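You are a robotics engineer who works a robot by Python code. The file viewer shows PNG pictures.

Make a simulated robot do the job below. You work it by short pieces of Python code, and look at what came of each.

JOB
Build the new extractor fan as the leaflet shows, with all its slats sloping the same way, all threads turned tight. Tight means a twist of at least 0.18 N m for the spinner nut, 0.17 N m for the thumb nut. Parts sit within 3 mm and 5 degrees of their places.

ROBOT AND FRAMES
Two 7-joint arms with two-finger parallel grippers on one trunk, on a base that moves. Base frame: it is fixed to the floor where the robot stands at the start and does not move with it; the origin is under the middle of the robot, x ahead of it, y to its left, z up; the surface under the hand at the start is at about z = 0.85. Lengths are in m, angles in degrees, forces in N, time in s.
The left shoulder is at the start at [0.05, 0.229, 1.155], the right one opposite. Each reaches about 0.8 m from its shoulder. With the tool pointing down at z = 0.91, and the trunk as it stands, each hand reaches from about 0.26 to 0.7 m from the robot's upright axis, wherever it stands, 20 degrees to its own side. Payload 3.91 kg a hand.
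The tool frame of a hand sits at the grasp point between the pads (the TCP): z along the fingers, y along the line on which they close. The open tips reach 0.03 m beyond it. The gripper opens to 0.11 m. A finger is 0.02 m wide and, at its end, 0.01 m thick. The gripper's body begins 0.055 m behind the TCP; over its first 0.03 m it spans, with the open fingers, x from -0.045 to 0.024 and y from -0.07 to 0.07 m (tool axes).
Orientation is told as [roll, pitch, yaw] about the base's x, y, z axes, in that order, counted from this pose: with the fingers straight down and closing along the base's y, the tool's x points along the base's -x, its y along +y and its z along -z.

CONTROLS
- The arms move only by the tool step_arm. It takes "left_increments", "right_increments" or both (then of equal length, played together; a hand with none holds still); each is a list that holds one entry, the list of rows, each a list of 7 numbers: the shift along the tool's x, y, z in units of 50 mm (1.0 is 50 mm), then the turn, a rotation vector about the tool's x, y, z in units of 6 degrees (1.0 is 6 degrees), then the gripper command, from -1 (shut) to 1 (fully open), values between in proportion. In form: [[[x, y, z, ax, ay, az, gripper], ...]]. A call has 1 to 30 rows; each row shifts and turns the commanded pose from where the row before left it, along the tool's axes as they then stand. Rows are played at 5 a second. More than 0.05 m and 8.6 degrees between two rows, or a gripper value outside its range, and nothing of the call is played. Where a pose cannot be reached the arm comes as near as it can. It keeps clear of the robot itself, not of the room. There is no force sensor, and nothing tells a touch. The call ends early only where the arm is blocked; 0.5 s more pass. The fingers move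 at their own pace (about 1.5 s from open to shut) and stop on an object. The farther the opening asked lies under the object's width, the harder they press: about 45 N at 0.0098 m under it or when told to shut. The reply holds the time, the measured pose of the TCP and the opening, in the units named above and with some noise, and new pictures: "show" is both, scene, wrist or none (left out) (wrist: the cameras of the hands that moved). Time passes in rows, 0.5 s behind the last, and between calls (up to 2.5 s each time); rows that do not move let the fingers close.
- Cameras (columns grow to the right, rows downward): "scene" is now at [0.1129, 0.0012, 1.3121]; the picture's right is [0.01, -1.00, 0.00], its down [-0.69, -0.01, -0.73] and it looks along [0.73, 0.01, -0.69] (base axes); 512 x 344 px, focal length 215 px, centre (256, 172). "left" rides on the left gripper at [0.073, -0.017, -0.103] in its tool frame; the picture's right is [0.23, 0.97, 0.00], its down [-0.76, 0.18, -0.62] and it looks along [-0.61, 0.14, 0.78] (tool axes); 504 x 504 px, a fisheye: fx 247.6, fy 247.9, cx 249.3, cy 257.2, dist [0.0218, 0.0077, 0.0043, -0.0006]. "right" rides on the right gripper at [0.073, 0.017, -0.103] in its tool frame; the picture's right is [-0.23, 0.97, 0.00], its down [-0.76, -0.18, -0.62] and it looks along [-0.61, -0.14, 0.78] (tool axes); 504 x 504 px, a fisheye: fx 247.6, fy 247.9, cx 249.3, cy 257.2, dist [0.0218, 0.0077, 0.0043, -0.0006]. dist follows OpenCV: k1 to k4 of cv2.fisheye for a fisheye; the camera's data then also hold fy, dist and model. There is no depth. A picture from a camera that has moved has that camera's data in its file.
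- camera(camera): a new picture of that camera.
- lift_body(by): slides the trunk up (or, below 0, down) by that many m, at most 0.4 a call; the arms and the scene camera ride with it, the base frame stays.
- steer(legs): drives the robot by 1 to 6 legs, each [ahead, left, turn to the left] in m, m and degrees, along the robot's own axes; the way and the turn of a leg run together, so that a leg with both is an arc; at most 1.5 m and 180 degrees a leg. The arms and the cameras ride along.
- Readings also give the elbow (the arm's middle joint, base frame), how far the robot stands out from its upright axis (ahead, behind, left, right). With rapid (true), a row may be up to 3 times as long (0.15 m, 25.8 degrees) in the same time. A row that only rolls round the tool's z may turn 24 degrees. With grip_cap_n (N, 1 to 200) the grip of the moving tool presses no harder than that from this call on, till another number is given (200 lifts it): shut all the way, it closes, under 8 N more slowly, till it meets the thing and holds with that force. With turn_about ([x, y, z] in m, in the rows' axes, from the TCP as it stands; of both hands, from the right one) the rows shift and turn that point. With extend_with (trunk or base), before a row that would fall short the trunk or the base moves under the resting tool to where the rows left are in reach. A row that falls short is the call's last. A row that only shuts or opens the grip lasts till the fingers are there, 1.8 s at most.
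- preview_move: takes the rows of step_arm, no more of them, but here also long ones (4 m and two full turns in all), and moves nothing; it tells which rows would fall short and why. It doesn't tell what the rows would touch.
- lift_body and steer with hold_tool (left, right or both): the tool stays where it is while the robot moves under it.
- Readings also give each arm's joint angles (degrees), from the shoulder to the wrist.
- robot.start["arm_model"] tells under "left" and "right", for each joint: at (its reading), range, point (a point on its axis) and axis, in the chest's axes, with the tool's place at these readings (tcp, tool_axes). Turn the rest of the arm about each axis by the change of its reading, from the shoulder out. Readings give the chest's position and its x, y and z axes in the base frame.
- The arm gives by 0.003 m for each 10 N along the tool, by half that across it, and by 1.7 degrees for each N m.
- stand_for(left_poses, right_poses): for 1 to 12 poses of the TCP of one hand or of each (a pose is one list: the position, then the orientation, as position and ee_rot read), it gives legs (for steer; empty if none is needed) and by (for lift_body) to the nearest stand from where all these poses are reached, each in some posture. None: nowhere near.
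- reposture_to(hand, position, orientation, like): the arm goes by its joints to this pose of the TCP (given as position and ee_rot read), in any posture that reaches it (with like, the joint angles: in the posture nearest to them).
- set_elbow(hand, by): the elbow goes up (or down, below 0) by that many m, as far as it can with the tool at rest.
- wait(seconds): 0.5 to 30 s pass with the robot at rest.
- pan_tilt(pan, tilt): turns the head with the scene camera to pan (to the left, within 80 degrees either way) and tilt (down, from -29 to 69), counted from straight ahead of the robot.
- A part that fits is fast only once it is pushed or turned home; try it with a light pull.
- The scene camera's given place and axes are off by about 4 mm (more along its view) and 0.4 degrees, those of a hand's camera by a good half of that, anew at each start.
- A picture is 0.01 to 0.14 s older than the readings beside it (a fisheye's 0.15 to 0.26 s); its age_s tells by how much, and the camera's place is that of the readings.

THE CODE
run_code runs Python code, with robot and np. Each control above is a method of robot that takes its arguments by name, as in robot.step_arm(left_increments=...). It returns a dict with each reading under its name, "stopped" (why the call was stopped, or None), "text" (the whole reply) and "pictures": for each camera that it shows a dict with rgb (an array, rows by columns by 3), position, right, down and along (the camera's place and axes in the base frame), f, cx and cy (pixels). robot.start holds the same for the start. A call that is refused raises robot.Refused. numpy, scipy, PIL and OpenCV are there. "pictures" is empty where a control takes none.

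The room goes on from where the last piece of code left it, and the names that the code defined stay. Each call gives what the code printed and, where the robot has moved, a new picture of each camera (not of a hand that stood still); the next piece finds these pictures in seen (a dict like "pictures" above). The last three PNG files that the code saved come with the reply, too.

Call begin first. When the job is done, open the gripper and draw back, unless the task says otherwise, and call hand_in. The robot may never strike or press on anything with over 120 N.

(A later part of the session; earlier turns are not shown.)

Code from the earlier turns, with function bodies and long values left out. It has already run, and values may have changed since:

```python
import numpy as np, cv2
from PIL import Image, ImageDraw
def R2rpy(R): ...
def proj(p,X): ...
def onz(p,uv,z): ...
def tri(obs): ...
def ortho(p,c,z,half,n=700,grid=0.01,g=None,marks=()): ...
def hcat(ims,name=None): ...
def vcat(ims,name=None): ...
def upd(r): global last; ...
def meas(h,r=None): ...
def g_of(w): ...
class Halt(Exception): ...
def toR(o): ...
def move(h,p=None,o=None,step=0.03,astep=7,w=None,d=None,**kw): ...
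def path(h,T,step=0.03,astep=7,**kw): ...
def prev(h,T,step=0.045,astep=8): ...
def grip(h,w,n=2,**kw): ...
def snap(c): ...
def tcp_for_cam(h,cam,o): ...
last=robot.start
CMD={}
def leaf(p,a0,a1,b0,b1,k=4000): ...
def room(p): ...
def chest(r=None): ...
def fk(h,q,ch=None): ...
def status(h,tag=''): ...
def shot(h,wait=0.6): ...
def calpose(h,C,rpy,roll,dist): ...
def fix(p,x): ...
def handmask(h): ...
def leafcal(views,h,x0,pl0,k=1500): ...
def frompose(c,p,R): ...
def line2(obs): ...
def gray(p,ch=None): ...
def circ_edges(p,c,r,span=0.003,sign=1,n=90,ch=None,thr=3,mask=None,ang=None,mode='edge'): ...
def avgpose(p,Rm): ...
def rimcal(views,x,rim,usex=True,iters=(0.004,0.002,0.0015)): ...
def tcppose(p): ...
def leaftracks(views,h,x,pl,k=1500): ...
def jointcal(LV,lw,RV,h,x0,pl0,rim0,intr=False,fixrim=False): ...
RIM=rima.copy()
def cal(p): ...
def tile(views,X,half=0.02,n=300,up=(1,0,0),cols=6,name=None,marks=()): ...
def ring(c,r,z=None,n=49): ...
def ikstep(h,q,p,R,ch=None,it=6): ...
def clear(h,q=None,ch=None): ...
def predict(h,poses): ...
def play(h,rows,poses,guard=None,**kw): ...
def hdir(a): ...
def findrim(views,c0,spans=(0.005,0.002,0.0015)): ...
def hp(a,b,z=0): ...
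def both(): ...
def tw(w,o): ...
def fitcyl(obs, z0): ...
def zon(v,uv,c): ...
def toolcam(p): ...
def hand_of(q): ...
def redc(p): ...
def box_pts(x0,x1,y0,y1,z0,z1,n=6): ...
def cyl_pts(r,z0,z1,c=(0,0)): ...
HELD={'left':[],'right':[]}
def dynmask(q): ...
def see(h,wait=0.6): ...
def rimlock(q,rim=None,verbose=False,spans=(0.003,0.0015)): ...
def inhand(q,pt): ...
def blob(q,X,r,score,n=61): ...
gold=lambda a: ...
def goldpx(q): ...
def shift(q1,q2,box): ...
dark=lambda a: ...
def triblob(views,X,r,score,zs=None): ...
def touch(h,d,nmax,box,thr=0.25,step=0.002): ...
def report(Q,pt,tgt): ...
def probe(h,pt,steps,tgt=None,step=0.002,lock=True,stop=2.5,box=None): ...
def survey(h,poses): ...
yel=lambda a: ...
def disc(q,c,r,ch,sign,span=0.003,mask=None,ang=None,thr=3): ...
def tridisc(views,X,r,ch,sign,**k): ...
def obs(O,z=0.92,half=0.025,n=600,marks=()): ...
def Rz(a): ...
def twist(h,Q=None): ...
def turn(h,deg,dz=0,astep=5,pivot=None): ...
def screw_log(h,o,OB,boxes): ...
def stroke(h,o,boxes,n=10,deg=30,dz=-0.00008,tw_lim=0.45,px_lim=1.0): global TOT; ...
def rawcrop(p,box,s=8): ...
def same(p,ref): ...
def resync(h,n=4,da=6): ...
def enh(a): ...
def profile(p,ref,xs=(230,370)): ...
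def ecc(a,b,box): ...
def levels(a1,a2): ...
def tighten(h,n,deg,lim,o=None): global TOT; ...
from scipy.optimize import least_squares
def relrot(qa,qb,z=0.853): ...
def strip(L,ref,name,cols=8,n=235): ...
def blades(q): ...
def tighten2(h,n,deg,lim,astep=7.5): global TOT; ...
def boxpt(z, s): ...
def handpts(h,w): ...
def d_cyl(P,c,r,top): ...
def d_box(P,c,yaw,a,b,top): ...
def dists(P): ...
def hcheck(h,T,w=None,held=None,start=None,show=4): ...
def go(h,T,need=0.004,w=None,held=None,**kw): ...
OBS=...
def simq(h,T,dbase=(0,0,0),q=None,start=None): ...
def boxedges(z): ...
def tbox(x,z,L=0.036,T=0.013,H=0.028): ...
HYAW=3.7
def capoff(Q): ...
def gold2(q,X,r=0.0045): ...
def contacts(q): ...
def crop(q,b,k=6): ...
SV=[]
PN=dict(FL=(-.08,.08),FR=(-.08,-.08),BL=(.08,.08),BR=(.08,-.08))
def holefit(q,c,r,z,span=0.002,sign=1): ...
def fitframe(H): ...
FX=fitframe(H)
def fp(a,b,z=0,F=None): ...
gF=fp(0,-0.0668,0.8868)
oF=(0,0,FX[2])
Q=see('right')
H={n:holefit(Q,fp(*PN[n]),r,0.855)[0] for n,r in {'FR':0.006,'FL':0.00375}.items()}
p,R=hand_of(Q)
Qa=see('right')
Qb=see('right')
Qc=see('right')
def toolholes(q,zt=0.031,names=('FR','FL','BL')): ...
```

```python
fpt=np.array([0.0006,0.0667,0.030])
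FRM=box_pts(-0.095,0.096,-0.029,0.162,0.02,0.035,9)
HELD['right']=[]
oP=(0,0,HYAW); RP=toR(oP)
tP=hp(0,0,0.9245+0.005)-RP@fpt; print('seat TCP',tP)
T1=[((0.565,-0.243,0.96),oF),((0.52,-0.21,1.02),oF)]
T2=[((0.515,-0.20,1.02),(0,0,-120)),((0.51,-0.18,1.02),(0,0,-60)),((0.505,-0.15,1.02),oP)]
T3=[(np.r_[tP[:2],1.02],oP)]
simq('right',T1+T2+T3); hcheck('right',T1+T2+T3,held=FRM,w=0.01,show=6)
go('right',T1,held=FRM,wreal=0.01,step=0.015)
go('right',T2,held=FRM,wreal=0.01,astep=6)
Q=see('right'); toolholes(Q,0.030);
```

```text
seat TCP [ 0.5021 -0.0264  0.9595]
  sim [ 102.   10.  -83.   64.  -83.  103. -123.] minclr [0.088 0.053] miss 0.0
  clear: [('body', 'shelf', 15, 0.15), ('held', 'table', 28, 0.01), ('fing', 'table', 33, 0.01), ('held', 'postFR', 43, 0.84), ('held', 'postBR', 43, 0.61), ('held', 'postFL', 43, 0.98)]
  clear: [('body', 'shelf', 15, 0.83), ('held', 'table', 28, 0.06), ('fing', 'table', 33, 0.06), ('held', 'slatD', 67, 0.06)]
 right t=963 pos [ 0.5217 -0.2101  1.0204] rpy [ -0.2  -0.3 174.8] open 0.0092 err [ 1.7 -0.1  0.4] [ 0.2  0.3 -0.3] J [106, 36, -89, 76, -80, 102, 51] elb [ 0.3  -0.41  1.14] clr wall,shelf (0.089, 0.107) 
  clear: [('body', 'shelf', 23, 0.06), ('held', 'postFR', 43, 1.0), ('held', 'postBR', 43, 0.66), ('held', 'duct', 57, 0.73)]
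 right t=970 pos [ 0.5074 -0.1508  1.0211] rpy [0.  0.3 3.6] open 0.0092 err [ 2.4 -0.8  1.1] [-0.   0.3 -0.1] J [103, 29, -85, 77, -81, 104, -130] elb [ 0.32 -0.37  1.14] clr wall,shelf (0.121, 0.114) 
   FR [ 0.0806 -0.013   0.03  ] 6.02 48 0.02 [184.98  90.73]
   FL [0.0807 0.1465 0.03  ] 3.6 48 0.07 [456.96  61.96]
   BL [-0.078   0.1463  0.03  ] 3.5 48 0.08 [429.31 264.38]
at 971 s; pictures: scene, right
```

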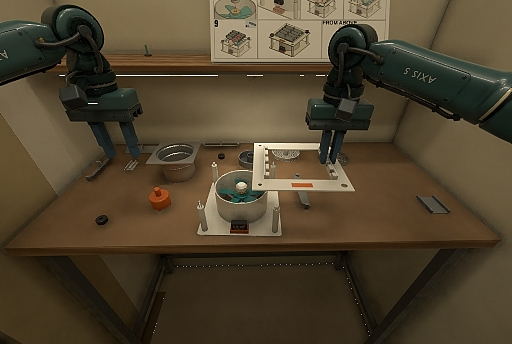

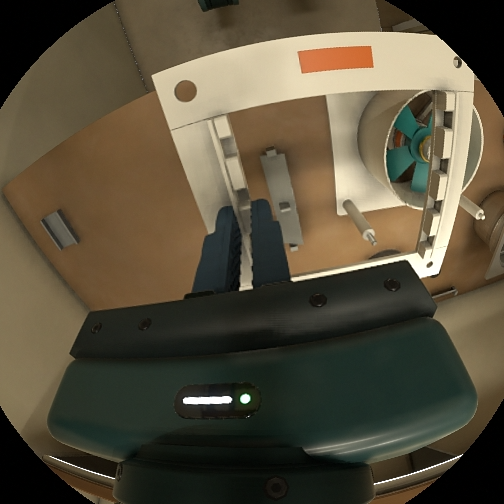

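```python
go('right',T3,held=FRM,wreal=0.01,step=0.02)
move('right',np.r_[tP[:2],0.986],step=0.01)
def framemask():
    return [box_pts(0.061,0.097,-0.03,0.163,0.028,0.036),box_pts(-0.096,-0.06,-0.03,0.163,0.028,0.036),box_pts(-0.062,0.063,-0.03,0.006,0.018,0.036),box_pts(-0.062,0.063,0.127,0.163,0.018,0.036)]
HELD['right']=framemask()
Q=rimlock(see('right'),verbose=True); report(Q,fpt,hp(0,0,0.9295))
Image.fromarray(Q['rgb']).resize((1008,1008),Image.BICUBIC).save('a.png')
L=see('left')
p,R=hand_of(Q)
def holepos(Q,n,dz=0): a,b=PN[n]; return inhand(Q,fpt+[-a,b,dz])
tile([Q,L],hp(-0.08,0.08,0.945),0.03,500,name='b.png',up=(0,0,1),marks=[hp(-0.08,0.08,0.941),ring(holepos(Q,'FL'),0.00375)]);
```

```text
clear: [('held', 'postFR', 43, 0.12), ('held', 'postFL', 43, 0.88), ('held', 'postBR', 43, 0.94), ('held', 'postBL', 43, 0.88)]
 right t=973 pos [ 0.5032 -0.0273  1.0207] rpy [-0.1  0.3  3.4] open 0.0092 err [ 1.1 -0.9  0.7] [-0.1  0.3 -0.3] J [104, 9, -86, 63, -80, 102, -124] elb [ 0.34 -0.27  1.14] clr wall,shelf (0.223, 0.108) 
 right t=974 pos [ 0.5032 -0.0254  0.987 ] rpy [-0.1  0.3  3.4] open 0.0092 err [1.1 1.  1. ] [-0.1  0.3 -0.3] J [101, 11, -88, 66, -81, 99, -123] elb [ 0.34 -0.28  1.13] clr wall,shelf (0.216, 0.101) 
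rimlock shift mm [ 0.13 -1.66 -0.28] n 87 med 0.11
part-target mm [ 0.8 -1.  26.9] rpy [-0.08  0.31  3.43]
at 975 s; pictures: scene, right, a.png, b.png
```

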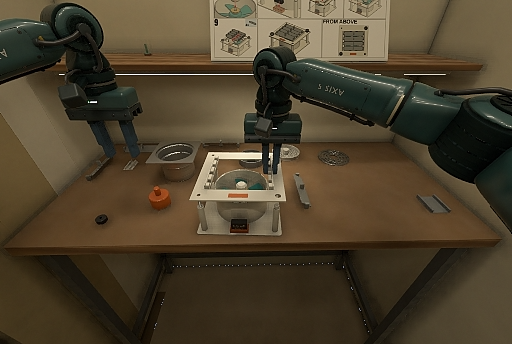

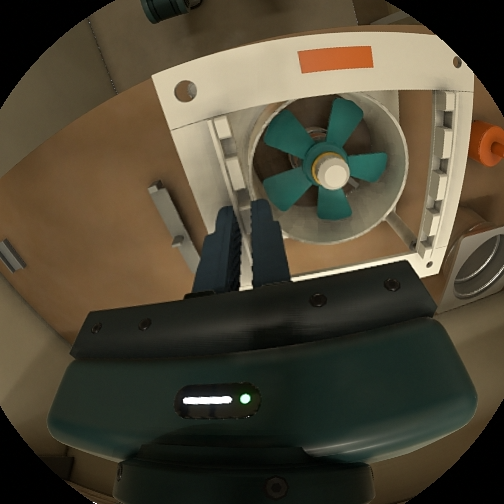

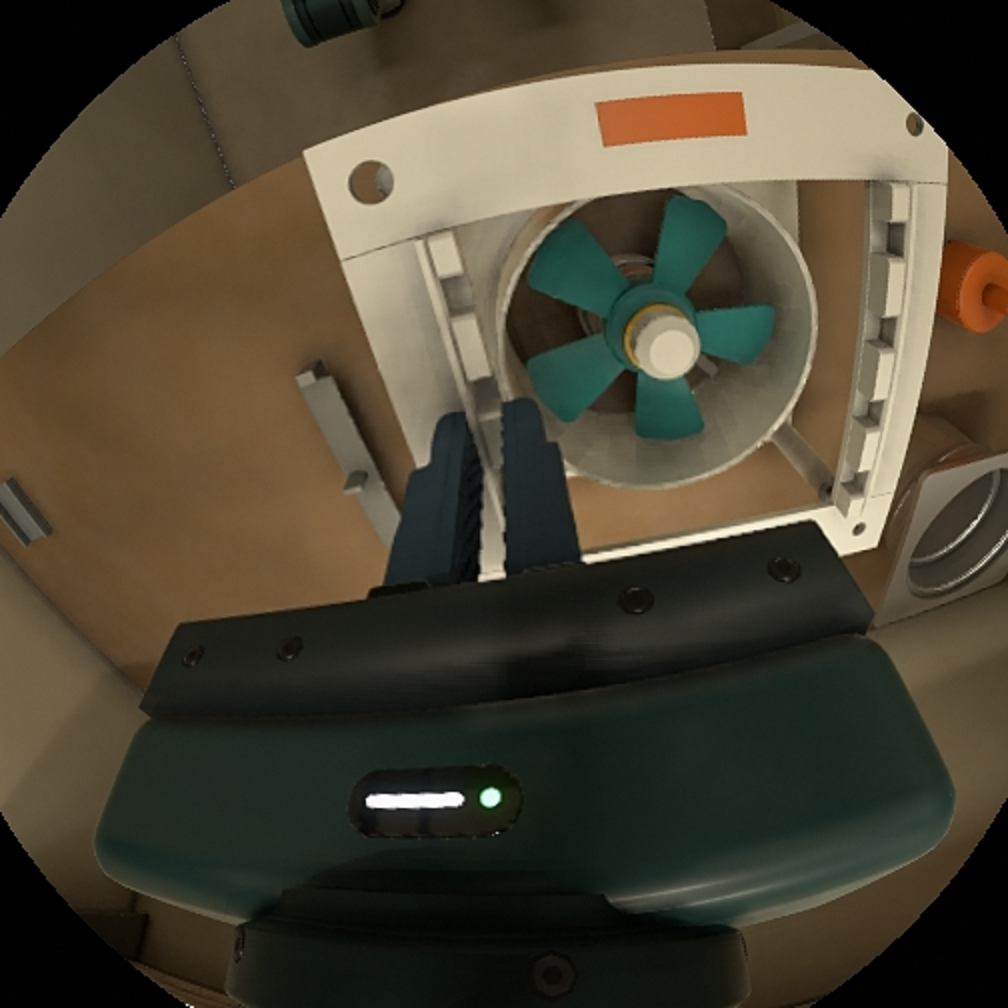

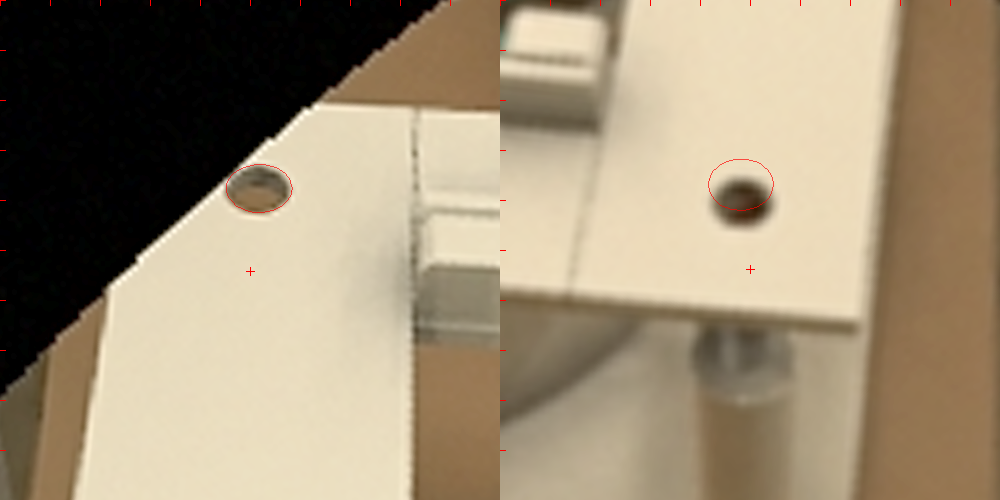

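```python
SL=[rimlock(q,verbose=True) for q in SV]
def ang_of(P,n):
    d=P[:2]-RIM[:2]; a,b=PN[n]; return round(float((np.degrees(np.arctan2(d[1],d[0])-np.arctan2(b,a))+180)%360-180),2), round(float(np.linalg.norm(d)),4)
ob=[]
for q in SL:
    c,r,k,m=holefit(q,hp(-.08,-.08),0.005,0.932,sign=-1); print('FR',c,r,k,m,ang_of(c,'FR')); ob.append((q,proj(q,c)))
print(tri(ob),ang_of(tri(ob)[0],'FR'))
for n,ids in (('FL',(0,1,2)),('BR',(3,)),('BL',(3,))):
    for i in ids:
        q=SL[i]; c,r,k,m=holefit(q,hp(*PN[n]),0.007,0.9245,sign=-1); print(n,c,round(r,4),k,round(m,2),ang_of(c,n))
rows=[]
for n,ids in (('FL',(0,1,2)),('FR',(0,2,3))):
    a,b=PN[n]; top={'FL':0.941,'BR':0.941,'FR':0.932,'BL':0.930}[n]
    tile([SL[i] for i in ids],hp(a,b,0.93),0.014,400,marks=[ring(hp(a,b,0.9245),0.007),hp(a,b,top)],name='t.png'); rows.append(Image.open('t.png').copy())
vcat(rows,'t.png');
```

```text
rimlock shift mm [0.13 0.14 0.12] n 65 med 0.12
rimlock shift mm [0.32 0.06 0.6 ] n 119 med 0.17
rimlock shift mm [-0.12 -0.36 -0.16] n 121 med 0.1
rimlock shift mm [-0.74  0.16 -0.23] n 133 med 0.11
FR [ 0.4223 -0.0446  0.932 ] 0.005028725109296296 48 0.12099243731522255 (3.51, 0.113)
FR [ 0.422  -0.0444  0.932 ] 0.005087651398993629 48 0.14575455286849112 (3.34, 0.1131)
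FR [ 0.4224 -0.0447  0.932 ] 0.004860780350997235 48 0.1986346119068143 (3.61, 0.1131)
FR [ 0.4219 -0.0445  0.932 ] 0.005015559624349143 48 0.09877924937732066 (3.35, 0.1133)
(array([ 0.4222, -0.0445,  0.9321]), [0.15, 0.28, 0.45, 0.27]) (3.43, 0.1131)
FL [0.4129 0.1155 0.9245] 0.007 43 0.12 (3.21, 0.1131)
FL [0.4129 0.115  0.9245] 0.0066 48 0.12 (3.39, 0.1128)
FL [0.4127 0.1157 0.9245] 0.007 43 0.11 (3.18, 0.1134)
BR [ 0.5824 -0.0351  0.9245] 0.0069 45 0.19 (3.57, 0.1137)
BL [0.5726 0.1251 0.9245] 0.007 46 0.1 (3.42, 0.1136)
at 975 s; pictures: t.png
```

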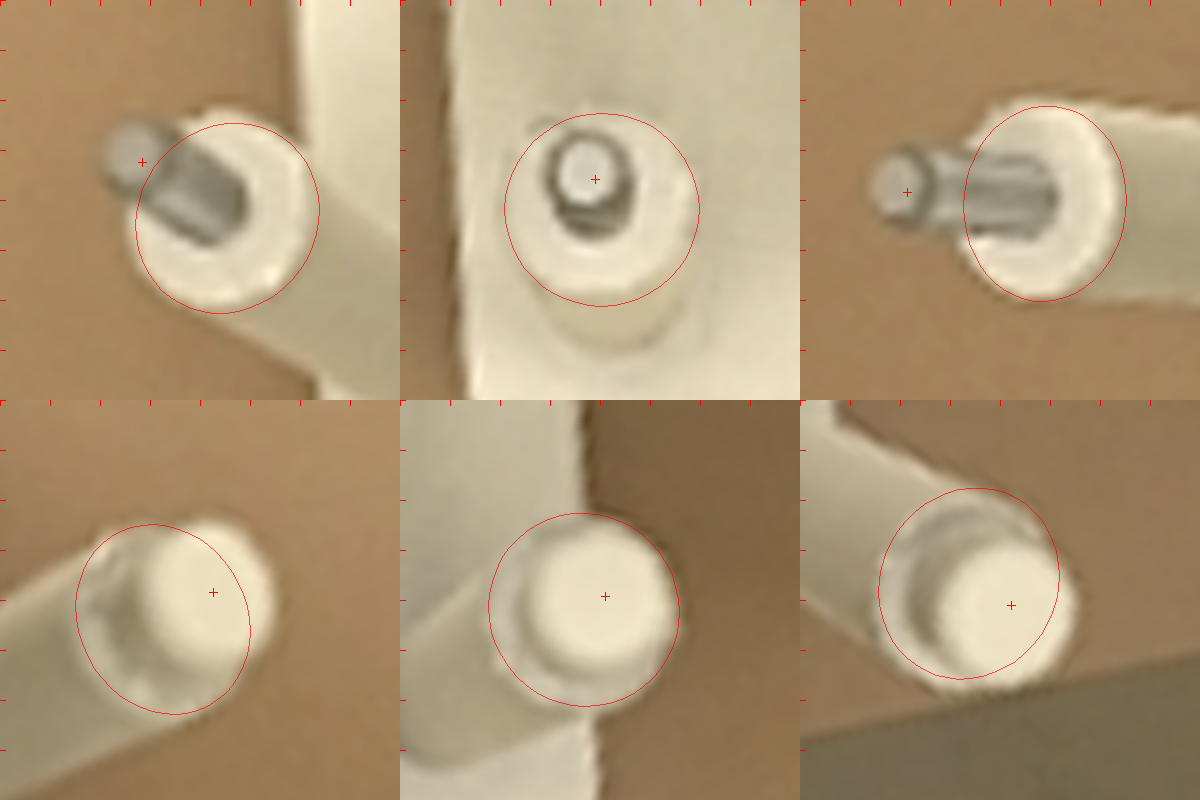

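```python
HYAW=3.4
move('right',np.r_[CMD['right'][0][:2]+[-0.0008,0.001],0.978],(0,-0.5,3.65),step=0.004)
for i in range(3):
    Q=rimlock(see('right'),verbose=True); e=report(Q,fpt,hp(0,0,0.9295))
    if np.abs(e[:2]).max()<0.00035: break
    move('right',d=(-e[0],-e[1],0),quiet=True)
def frameview(Q,name='a.png'):
    ims=[]
    for n in ('FL','FR','BL'):
        top={'FL':0.941,'BR':0.941,'FR':0.932,'BL':0.930}[n]
        tile([Q],holepos(Q,n),0.012,400,name='t.png',marks=[hp(*PN[n],top)]); ims.append(Image.open('t.png').copy())
    L=see('left'); tile([L],holepos(Q,'FL'),0.02,400,name='t.png',up=(0,0,1)); ims.append(Image.open('t.png').copy())
    import os; os.remove('t.png'); hcat(ims,name)
frameview(Q)
```

```text
right t=976 pos [ 0.5023 -0.0268  0.9787] rpy [-0.2 -0.2  3.5] open 0.0092 err [ 1.  -1.4  0.7] [-0.2  0.3 -0.2] J [101, 11, -88, 67, -82, 98, -122] elb [ 0.34 -0.28  1.13] clr wall,shelf (0.215, 0.102) 
rimlock shift mm [ 0.29  0.02 -0.06] n 85 med 0.09
part-target mm [ 0.5  0.3 18.9] rpy [-0.21 -0.19  3.49]
rimlock shift mm [0.06 0.04 0.4 ] n 86 med 0.11
part-target mm [-0.4 -0.  19.2] rpy [-0.22 -0.2   3.44]
rimlock shift mm [ 0.16 -0.49  0.78] n 86 med 0.1
part-target mm [-0.3  0.1 19.4] rpy [-0.18 -0.16  3.45]
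at 979 s; pictures: scene, right, a.png
```

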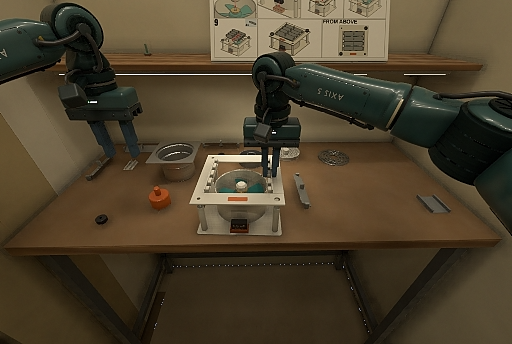

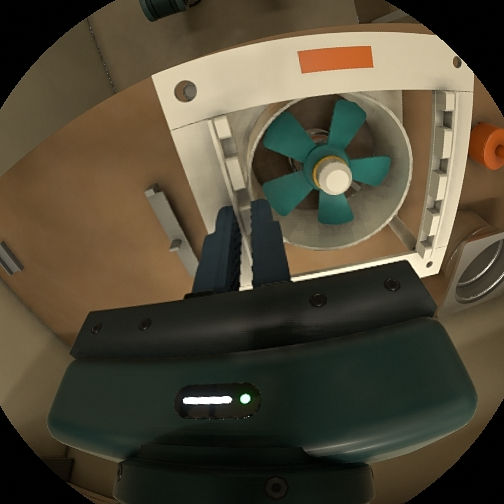

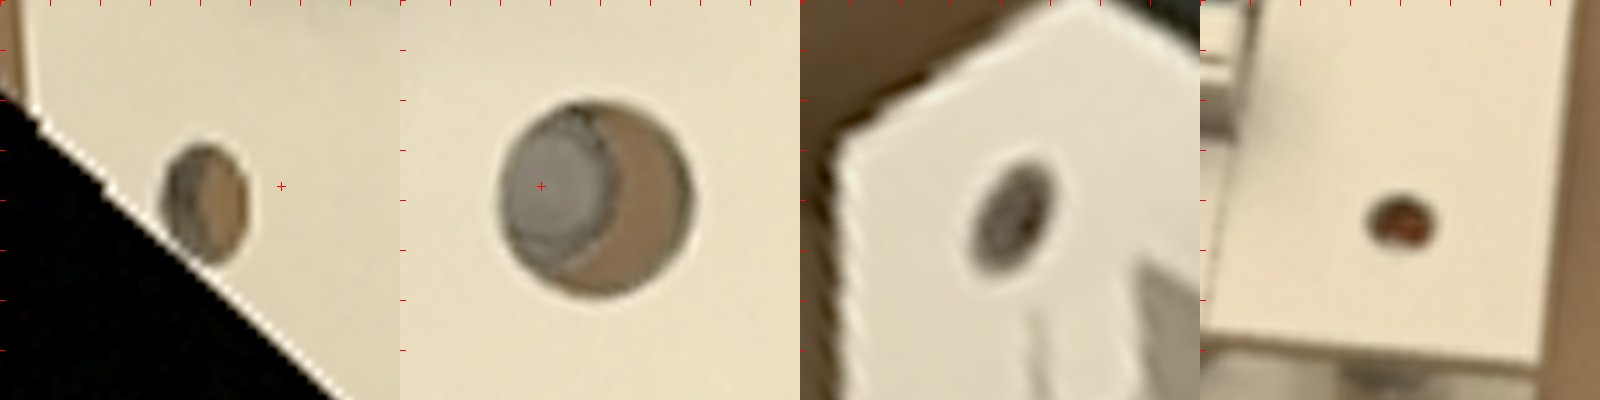

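```python
move('right',d=(0.0002,0,0),quiet=True)
Q=probe('right',fpt,[(0,0,-0.003),(0,0,-0.003),(0,0,-0.002)],stop=2.2)
toolholes(Q,0.030); frameview(Q)
```

```text
cmd z 0.9750 give [ 1.3 -0.5  1. ] part-tgt [0.8 0.1] part z 0.9457 rpy [-0.3 -0.2  3.6] open 0.0092 
cmd z 0.9720 give [ 1.3 -0.7  0.7] part-tgt [ 0.8 -0.1] part z 0.9424 rpy [-0.2 -0.1  3.6] open 0.0092 
cmd z 0.9700 give [ 1.2 -0.8  0.6] part-tgt [ 0.8 -0.2] part z 0.9404 rpy [-0.2 -0.1  3.6] open 0.0092 
   FR [ 0.0805 -0.0131  0.03  ] 6.0 48 0.05 [184.87  90.96]
   FL [0.0808 0.1463 0.03  ] 3.74 48 0.12 [456.7   61.78]
   BL [-0.0777  0.1459  0.03  ] 3.63 48 0.08 [428.99 264.21]
at 984 s; pictures: scene, right, a.png
```

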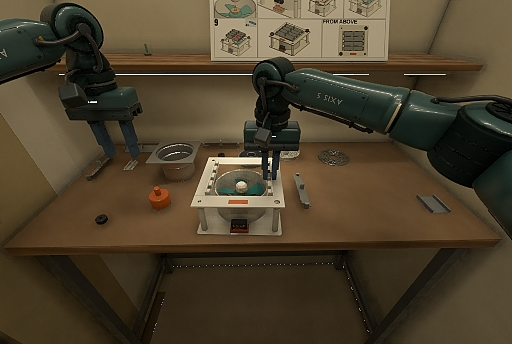

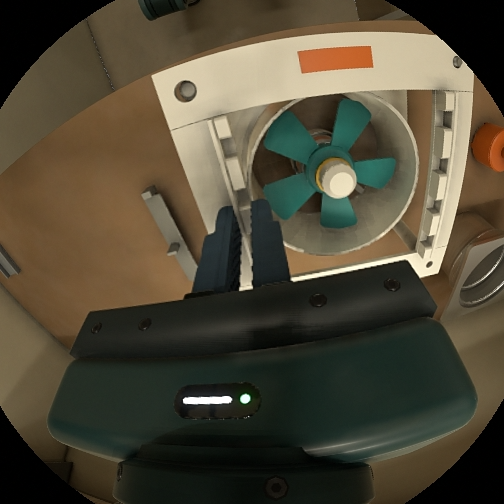

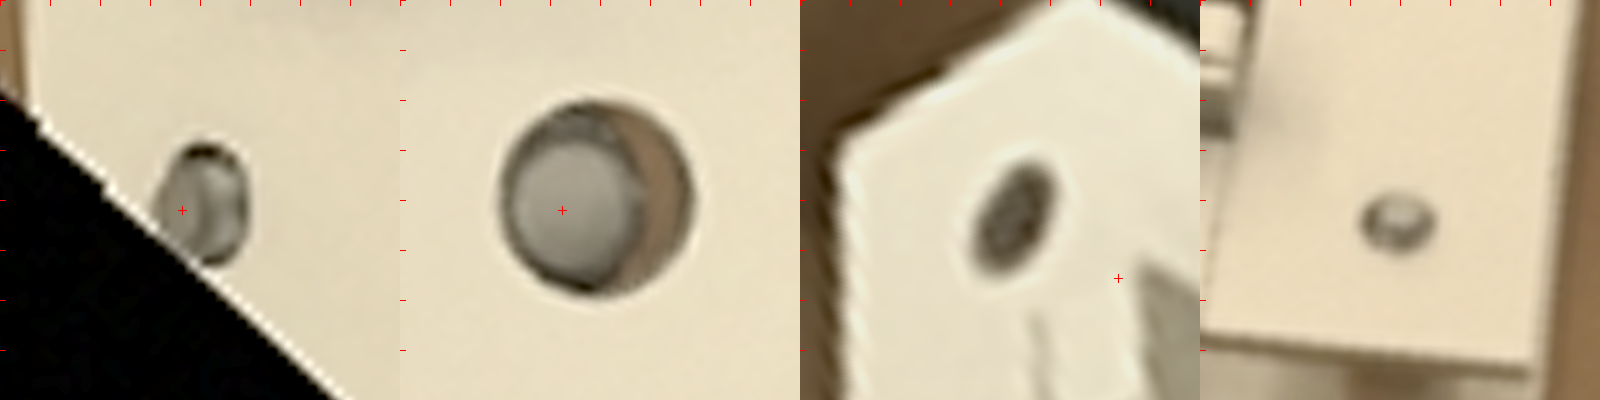

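```python
move('right',d=(-0.0005,0.0001,0),quiet=True)
Q=probe('right',fpt,[(0,0,-0.003),(0,0,-0.003),(0,0,-0.002),(0,0,-0.002),(0,0,-0.0015),(0,0,-0.0015),(0,0,-0.0015)],stop=2.0)
toolholes(Q,0.030); frameview(Q)
```

```text
cmd z 0.9670 give [ 1.1 -1.   0.9] part-tgt [ 0.3 -0.2] part z 0.9377 rpy [-0.2 -0.3  3.5] open 0.0092 
cmd z 0.9640 give [ 1.2 -1.   0.7] part-tgt [ 0.4 -0.2] part z 0.9345 rpy [-0.2 -0.2  3.5] open 0.0092 
cmd z 0.9620 give [ 1.2 -1.   0.2] part-tgt [ 0.3 -0.2] part z 0.9320 rpy [-0.2 -0.2  3.5] open 0.0092 
cmd z 0.9600 give [ 1.4 -1.1  0.9] part-tgt [ 0.5 -0.2] part z 0.9308 rpy [-0.  -0.3  3.5] open 0.0092 
cmd z 0.9585 give [ 1.4 -0.9  1.3] part-tgt [0.6 0.1] part z 0.9300 rpy [ 0.2 -0.4  3.5] open 0.0092 
cmd z 0.9570 give [ 1.3 -0.9  2.8] part-tgt [0.5 0.1] part z 0.9300 rpy [ 0.2 -0.4  3.5] open 0.0092 
   FR [ 0.0807 -0.0133  0.03  ] 6.22 48 0.08 [184.5   90.73]
   FL [0.0808 0.1464 0.03  ] 3.81 42 0.1 [456.9   61.77]
   BL [-0.0783  0.1464  0.03  ] 3.9 41 0.16 [429.32 264.64]
at 992 s; pictures: scene, right, a.png
```

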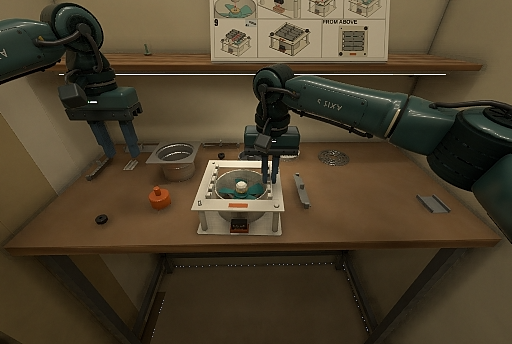

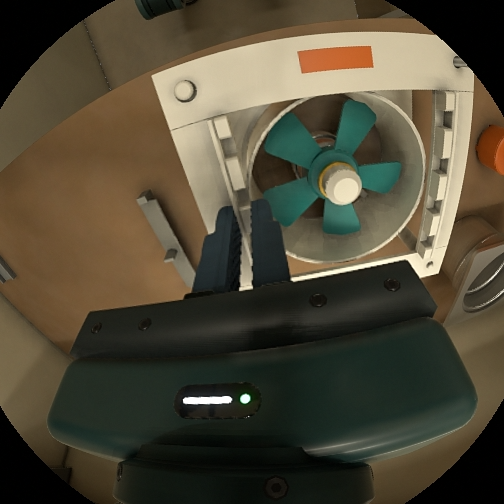

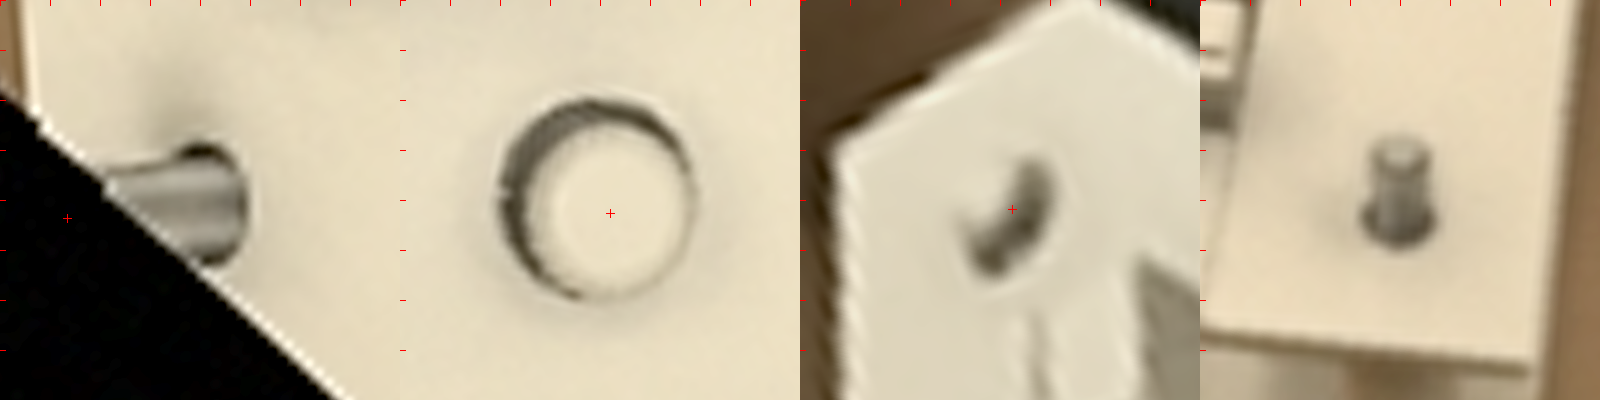

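```python
move('right',d=(0,0,0.002),quiet=True)
grip('right',0.022,n=3,quiet=True); HELD['right']=[]
move('right',d=(0,0,0.04),step=0.01)
grip('right',0.08,n=2,quiet=True)
OBS['frameon']=(tuple(RIM[:2]),HYAW,0.095,0.095,0.941)
A=[see('right')]
go('right',[(hp(0.0,-0.13,1.0),(0,0,-90))],quiet=True); A.append(see('right'))
T=[(hp(-0.03,-0.16,1.0),(0,0,-20)),(hp(-0.06,-0.17,1.0),(0,0,30))]
simq('right',T)
S=snap('scene')
tile([S],hp(-0.08,0,0.925),0.11,1000,up=(0,0,1),name='a.png')
Image.fromarray(A[1]['rgb']).resize((1008,1008),Image.BICUBIC).save('b.png')
```

```text
right t=994 pos [ 0.5023 -0.0258  1.0006] rpy [ 0.1 -0.4  3.5] open 0.022 err [ 1.4 -0.2  1.6] [ 0.1  0.1 -0.1] J [102, 11, -87, 66, -81, 100, -123] elb [ 0.34 -0.28  1.14] clr wall,shelf (0.217, 0.106) 
  clear: [('fing', 'frameon', 28, 0.03), ('fing', 'postBR', 38, 0.62), ('fing', 'duct', 41, 0.03), ('fing', 'postFR', 49, 1.0)]
  sim [ 101.   33.  -84.   94.  -79.  102. -143.] minclr [0.1  0.11] miss 0.0
at 1000 s; pictures: scene, right, a.png, b.png
```

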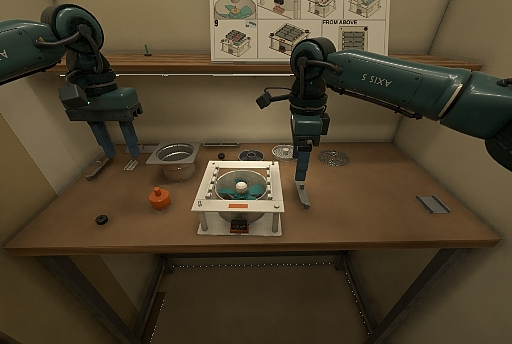

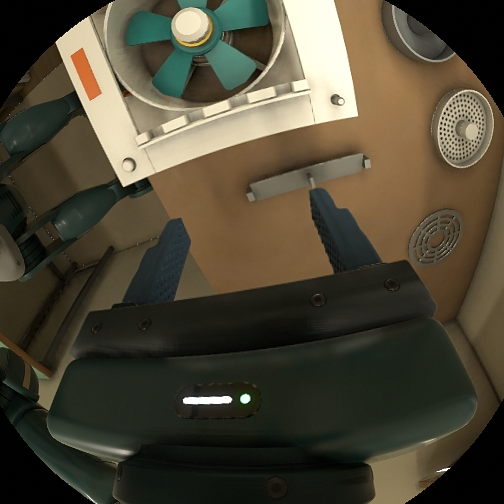

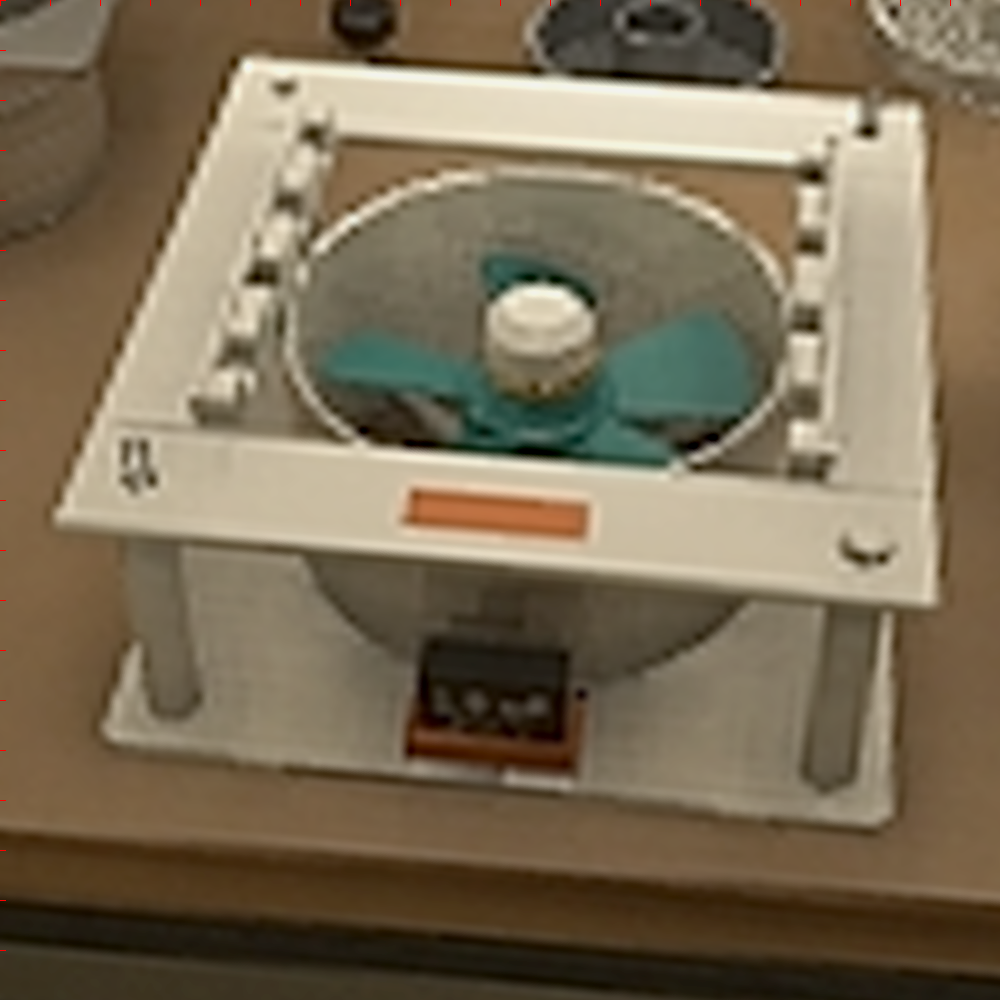

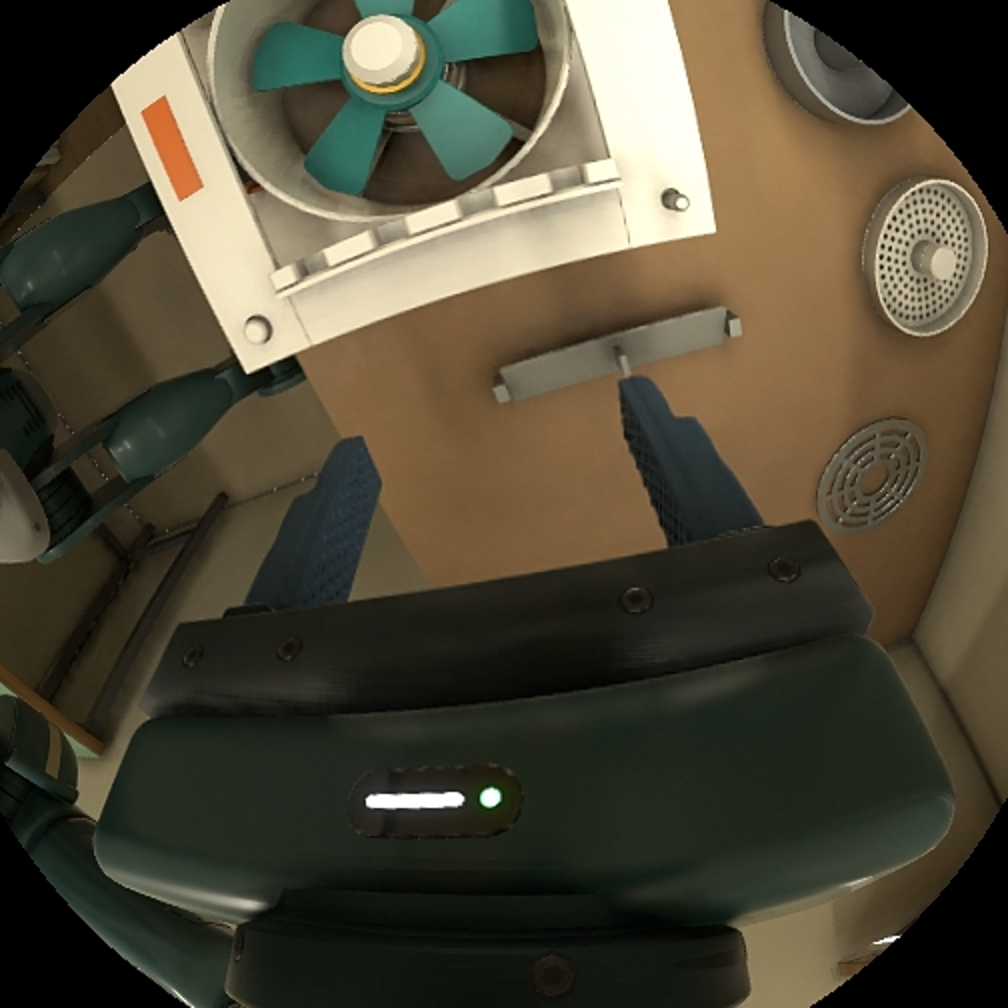

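```python
for db in [(0,0,0),(-0.03,0,0),(-0.03,-0.03,0),(-0.03,-0.06,0),(0,-0.06,0)]:
    print(db); simq('left',[((0.44,0.36,0.97),(0,0,30)),((0.4135,0.363,0.882),(0,0,30))],dbase=db)
    simq('left',[((0.4126,0.1152,0.96),(0,0,30))],dbase=db)
print(last['robot x, y, heading'],last['stands out'])
```

```text
(0, 0, 0)
  sim [ 100.   64. -103.   95.  -86.   86. -124.] minclr [-0.019  0.13 ] miss 0.0
  sim [107.  33. -97.  99. -76.  90. -89.] minclr [0.046 0.137] miss 0.0
(-0.03, 0, 0)
  sim [  99.   59. -102.   87.  -85.   86. -127.] minclr [-0.006  0.13 ] miss 0.0
  sim [106.  30. -97.  92. -76.  90. -94.] minclr [0.065 0.137] miss 0.0
(-0.03, -0.03, 0)
  sim [  99.   60. -102.   83.  -85.   86. -132.] minclr [0.018 0.13 ] miss 0.0
  sim [106.  34. -97.  93. -77.  91. -97.] minclr [0.084 0.137] miss 0.0
(-0.03, -0.06, 0)
  sim [  98.   62. -102.   79.  -85.   86. -137.] minclr [0.045 0.13 ] miss 0.0
  sim [ 106.   39.  -97.   94.  -78.   92. -100.] minclr [0.104 0.137] miss 0.0
(0, -0.06, 0)
  sim [ 100.   67. -102.   87.  -86.   87. -134.] minclr [0.032 0.13 ] miss 0.0
  sim [107.  42. -98. 101. -77.  91. -96.] minclr [0.086 0.137] miss 0.0
[-0.0287, -0.0357, 4.5] [0.588, 0.295, 0.498, 0.383]
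at 1000 s; pictures: none, as the robot has not moved
```

```python
go('right',[((0.47,-0.06,1.04),(0,0,-10))])
r=upd(robot.steer(legs=[[-0.035,-0.06,0]])); both()
NV=[]
for p,o in [((0.45,0.33,0.99),(0,0,20)),((0.43,0.363,0.94),(0,0,30)),((0.42,0.363,0.93),(0,0,100)),((0.41,0.36,0.93),(0,0,170))]:
    go('left',[(p,o)],w=0.05); NV.append(see('left'))
vs=tile(NV,(0.4135,0.363,0.857),0.02,480,cols=4,name='a.png')
```

```text
clear: [('fing', 'frameon', 37, 0.15), ('fing', 'postFR', 50, 0.04), ('fing', 'postBR', 51, 0.11), ('fing', 'duct', 62, 0.41)]
 right t=1003 pos [ 0.4725 -0.0599  1.0396] rpy [-0.1  0.2 -9.8] open 0.0797 err [ 2.5  0.1 -0.4] [-0.1  0.2  0.2] J [107, 18, -86, 76, -76, 103, -106] elb [ 0.33 -0.31  1.16] clr wall,shelf (0.177, 0.148) 
 left t=1004 pos [0.4305 0.2171 1.0405] rpy [-0.1  0.2  4.9] open 0.0395 err [0. 0. 0.] [0. 0. 0.] J [112, 45, -94, 80, -76, 104, -143] elb [0.17 0.36 1.16] clr wall,shelf (0.105, 0.167) 
 right t=1004 pos [ 0.4411 -0.122   1.0406] rpy [  0.    0.2 -10. ] open 0.0797 err [0. 0. 0.] [0. 0. 0.] J [107, 18, -86, 76, -76, 103, -105] elb [ 0.3  -0.38  1.16] clr wall,shelf (0.117, 0.181) 
base [-0.0602, -0.1001, 4.2] chest [-0.0598, -0.098, 1.07] [0.559, 0.295, 0.498, 0.37] {} None
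  clear: [('fing', 'orange', 64, 1.0), ('fing', 'drain', 86, 1.0), ('fing', 'frameon', 87, 0.06), ('fing', 'postFL', 93, 0.06)]
 left t=1006 pos [0.4502 0.3293 0.9903] rpy [ 0.1 -0.1 20.1] open 0.0498 err [ 0.2 -0.7  0.3] [ 0.1 -0.1  0.1] J [107, 51, -97, 69, -83, 100, -147] elb [0.16 0.38 1.13] clr wall,shelf (0.081, 0.128) 
  clear: [('fing', 'orange', 55, 0.5), ('fing', 'table', 60, 1.0), ('body', 'drain', 82, 1.0), ('fing', 'drain', 85, 0.12)]
 left t=1007 pos [0.4295 0.3643 0.9403] rpy [ 0.1 -0.2 29.7] open 0.0498 err [-0.5  1.3  0.3] [ 0.2 -0.1 -0.3] J [102, 58, -98, 74, -85, 94, -139] elb [0.13 0.4  1.11] clr wall,shelf (0.058, 0.144) 
  clear: [('fing', 'table', 50, 1.0), ('fing', 'orange', 62, 0.12), ('body', 'drain', 82, 0.08), ('body', 'lwall', 93, 0.08)]
 left t=1010 pos [0.4195 0.3625 0.9314] rpy [ -0.3  -0.2 100. ] open 0.0498 err [-0.5 -0.5  1.4] [ 0.2 -0.3 -0. ] J [102, 60, -99, 77, -85, 92, -68] elb [0.12 0.4  1.11] clr wall,shelf (0.051, 0.153) 
  clear: [('fing', 'table', 50, 0.04), ('fing', 'orange', 73, 1.0), ('body', 'drain', 93, 0.04), ('body', 'lwall', 94, 0.75)]
 left t=1013 pos [0.4101 0.3604 0.9311] rpy [ -0.1  -0.1 169.8] open 0.0498 err [0.1 0.4 1.1] [ 0.1  0.1 -0.2] J [105, 62, -103, 80, -83, 92, 3] elb [0.11 0.41 1.11] clr wall,shelf (0.047, 0.162)
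at 1014 s; pictures: scene, right, left, a.png
```

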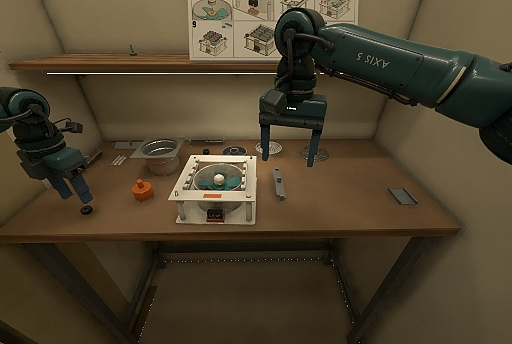

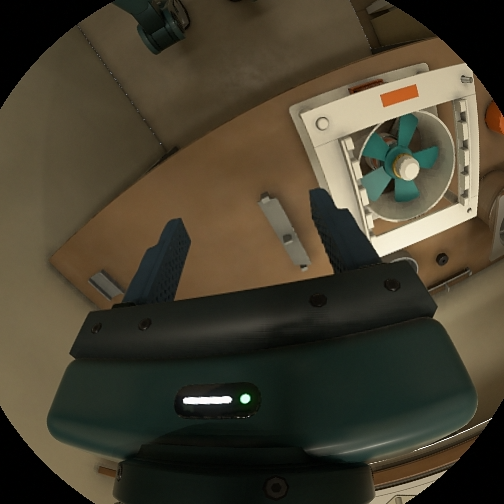

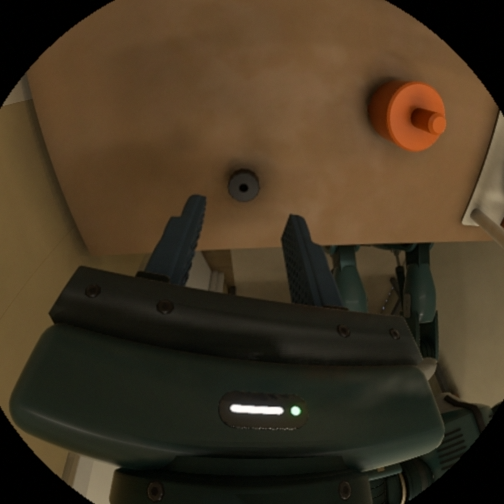

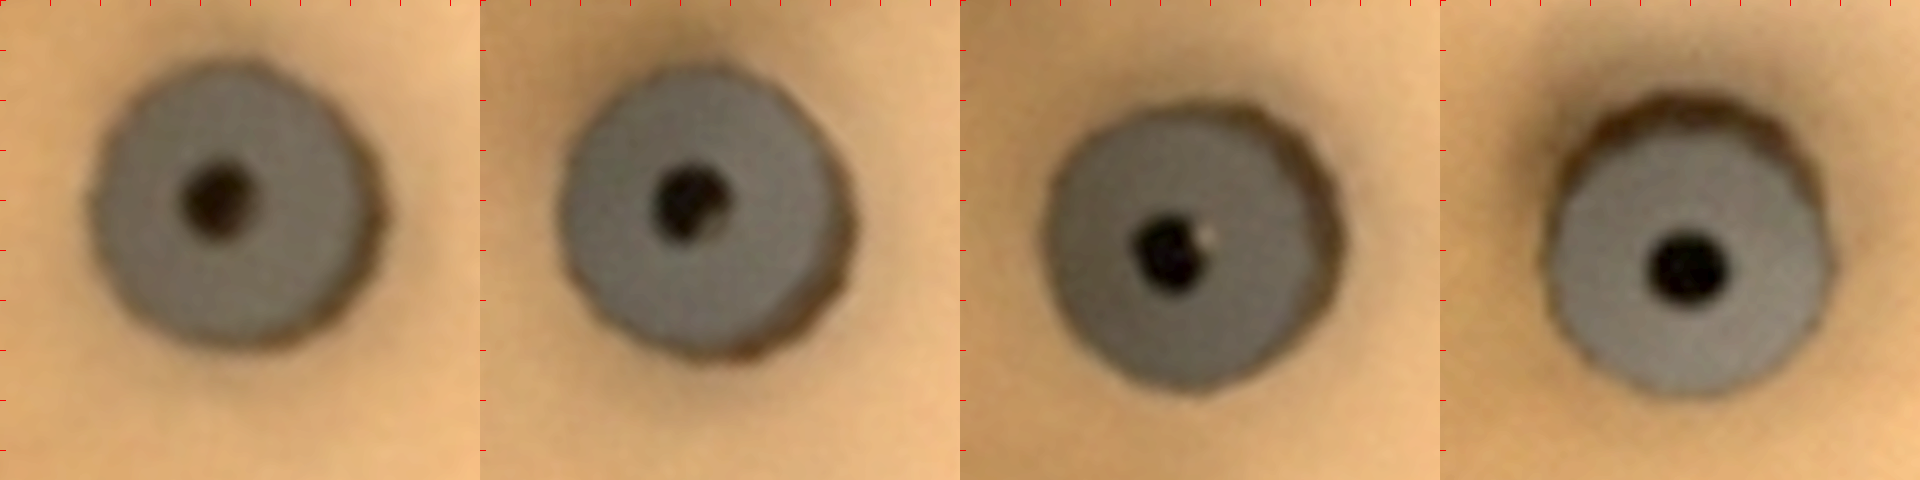

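```python
N1,e=tri([(v,uv) for v,uv in zip(vs,[(220,200),(212,204),(213,251),(248,268)])]); print(N1,e)
def polyfit(q,c,r,sign=1,ang=None,N=12,span=0.002,thr=3):
    e=circ_edges(q,c,r,span,sign,n=180,thr=thr,ang=ang); P=onz(q,e,c[2])[:,:2]
    best=None
    for ph in np.arange(0,360/N,5):
        def res(x):
            d=P-x[:2]; a=np.arctan2(d[:,1],d[:,0])-np.radians(x[3]); a=(a+np.pi/N)%(2*np.pi/N)-np.pi/N
            return (np.linalg.norm(d,axis=1)*np.cos(a)-x[2])*1000
        s=least_squares(res,[c[0],c[1],r,ph],loss='soft_l1',f_scale=0.15,x_scale=[1e-3,1e-3,1e-3,5])
        if best is None or s.cost<best.cost: best=s
    x=best.x; print('N',N,'c',x[:2],'apothem %.2f'%(x[2]*1000),'flat dir %.1f'%(x[3]%(360/N)),'n',len(P),'rms %.3f'%np.sqrt(np.mean(best.fun**2))); return x
for q in NV[1:]:
    d=N1-q['position']; a0=np.degrees(np.arctan2(d[1],d[0]))
    for N in (8,10,12,14,16): polyfit(q,N1,0.0115,ang=np.arange(a0-95,a0+95,2.),N=N)
    print()
hcat([ortho(q,N1,N1[2],0.017,480,grid=0) for q in NV],'a.png')
```

```text
[0.4148 0.3621 0.8663] [11.79, 9.4, 10.36, 2.46]
N 8 c [0.4144 0.3627] apothem 11.57 flat dir 36.5 n 95 rms 0.296
N 10 c [0.4145 0.3627] apothem 11.62 flat dir 7.9 n 95 rms 0.217
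N 12 c [0.4144 0.3627] apothem 11.69 flat dir 13.8 n 95 rms 0.209
N 14 c [0.4144 0.3627] apothem 11.72 flat dir 22.9 n 95 rms 0.176
N 16 c [0.4145 0.3627] apothem 11.71 flat dir 19.7 n 95 rms 0.207

N 8 c [0.4142 0.3616] apothem 11.42 flat dir 30.9 n 95 rms 0.298
N 10 c [0.4142 0.3616] apothem 11.49 flat dir 32.5 n 95 rms 0.198
N 12 c [0.4142 0.3615] apothem 11.57 flat dir 27.3 n 95 rms 0.193
N 14 c [0.4142 0.3616] apothem 11.61 flat dir 0.0 n 95 rms 0.199
N 16 c [0.4142 0.3616] apothem 11.61 flat dir 4.4 n 95 rms 0.190

N 8 c [0.415  0.3624] apothem 11.63 flat dir 12.0 n 95 rms 0.262
N 10 c [0.4149 0.3624] apothem 11.67 flat dir 20.3 n 95 rms 0.221
N 12 c [0.4149 0.3623] apothem 11.79 flat dir 6.2 n 95 rms 0.169
N 14 c [0.4149 0.3623] apothem 11.80 flat dir 24.8 n 95 rms 0.122
N 16 c [0.415  0.3623] apothem 11.85 flat dir 13.3 n 95 rms 0.159
at 1014 s; pictures: a.png
```

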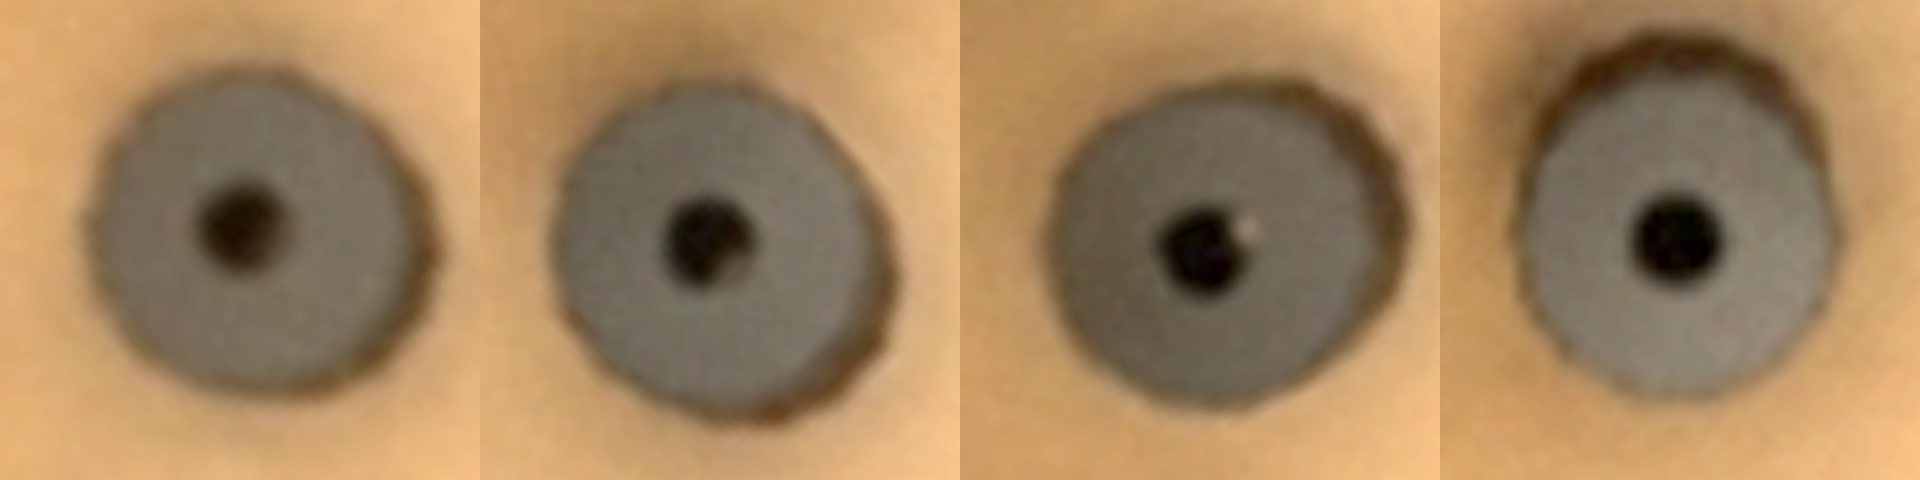

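```python
def plateau(h,xy,z0,z1,step=0.001,gmax=0.003,off=None):
    """lower in small steps until the hand has stopped; returns the mean height of the last readings"""
    move(h,np.r_[xy,z0],step=0.01,quiet=True); upd(robot.wait(seconds=0.5)); L=[]; z=z0
    while z>z1+1e-6:
        z-=step; move(h,np.r_[xy,z],quiet=True,tol=0.012); upd(robot.wait(seconds=0.5)); L.append((z,meas(h)[0][2]))
        if L[-1][1]-z>gmax+0.0007 : break
    print([(round(a,4),round((b-a)*1000,1)) for a,b in L]); zc_=np.mean([b for a,b in L[-3:]]); print('contact z',round(zc_,4))
    move(h,np.r_[xy,z0],step=0.005,quiet=True); return zc_
N1[:2]=[0.4146,0.3622]
go('left',[((0.4146,0.3622,0.915),(0,0,170))],w=0.0); grip('left',0.0,n=2,quiet=True)
zt1=plateau('left',N1[:2],0.899,0.887)
move('left',(0.4146,0.3622,0.91),quiet=True); move('left',(0.4146,0.327,0.91),quiet=True)
zt0=plateau('left',(0.4146,0.327),0.884,0.873)
move('left',(0.4146,0.327,0.915),quiet=True); print(zt1-zt0)
```

```text
clear: [('fing', 'table', 35, 1.0), ('body', 'orange', 82, 1.0), ('fing', 'orange', 85, 1.0), ('body', 'lwall', 96, 1.0)]
 left t=1015 pos [0.4141 0.3631 0.9151] rpy [  0.    0.  169.7] open 0.0165 err [-0.5  0.9  0.1] [ 0.   0.  -0.3] J [103, 61, -103, 79, -84, 90, 2] elb [0.12 0.41 1.11] clr wall,shelf (0.048, 0.16) 
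[(0.898, np.float64(0.6)), (0.897, np.float64(1.0)), (0.896, np.float64(1.6)), (0.895, np.float64(0.5)), (0.894, np.float64(0.5)), (0.893, np.float64(1.9)), (0.892, np.float64(2.9)), (0.891, np.float64(3.9))]
contact z 0.8949
[(0.883, np.float64(0.9)), (0.882, np.float64(0.2)), (0.881, np.float64(0.7)), (0.88, np.float64(0.4)), (0.879, np.float64(1.1)), (0.878, np.float64(2.1)), (0.877, np.float64(3.1)), (0.876, np.float64(4.1))]
contact z 0.8801
0.014800000000000146
at 1037 s; pictures: scene, left
```

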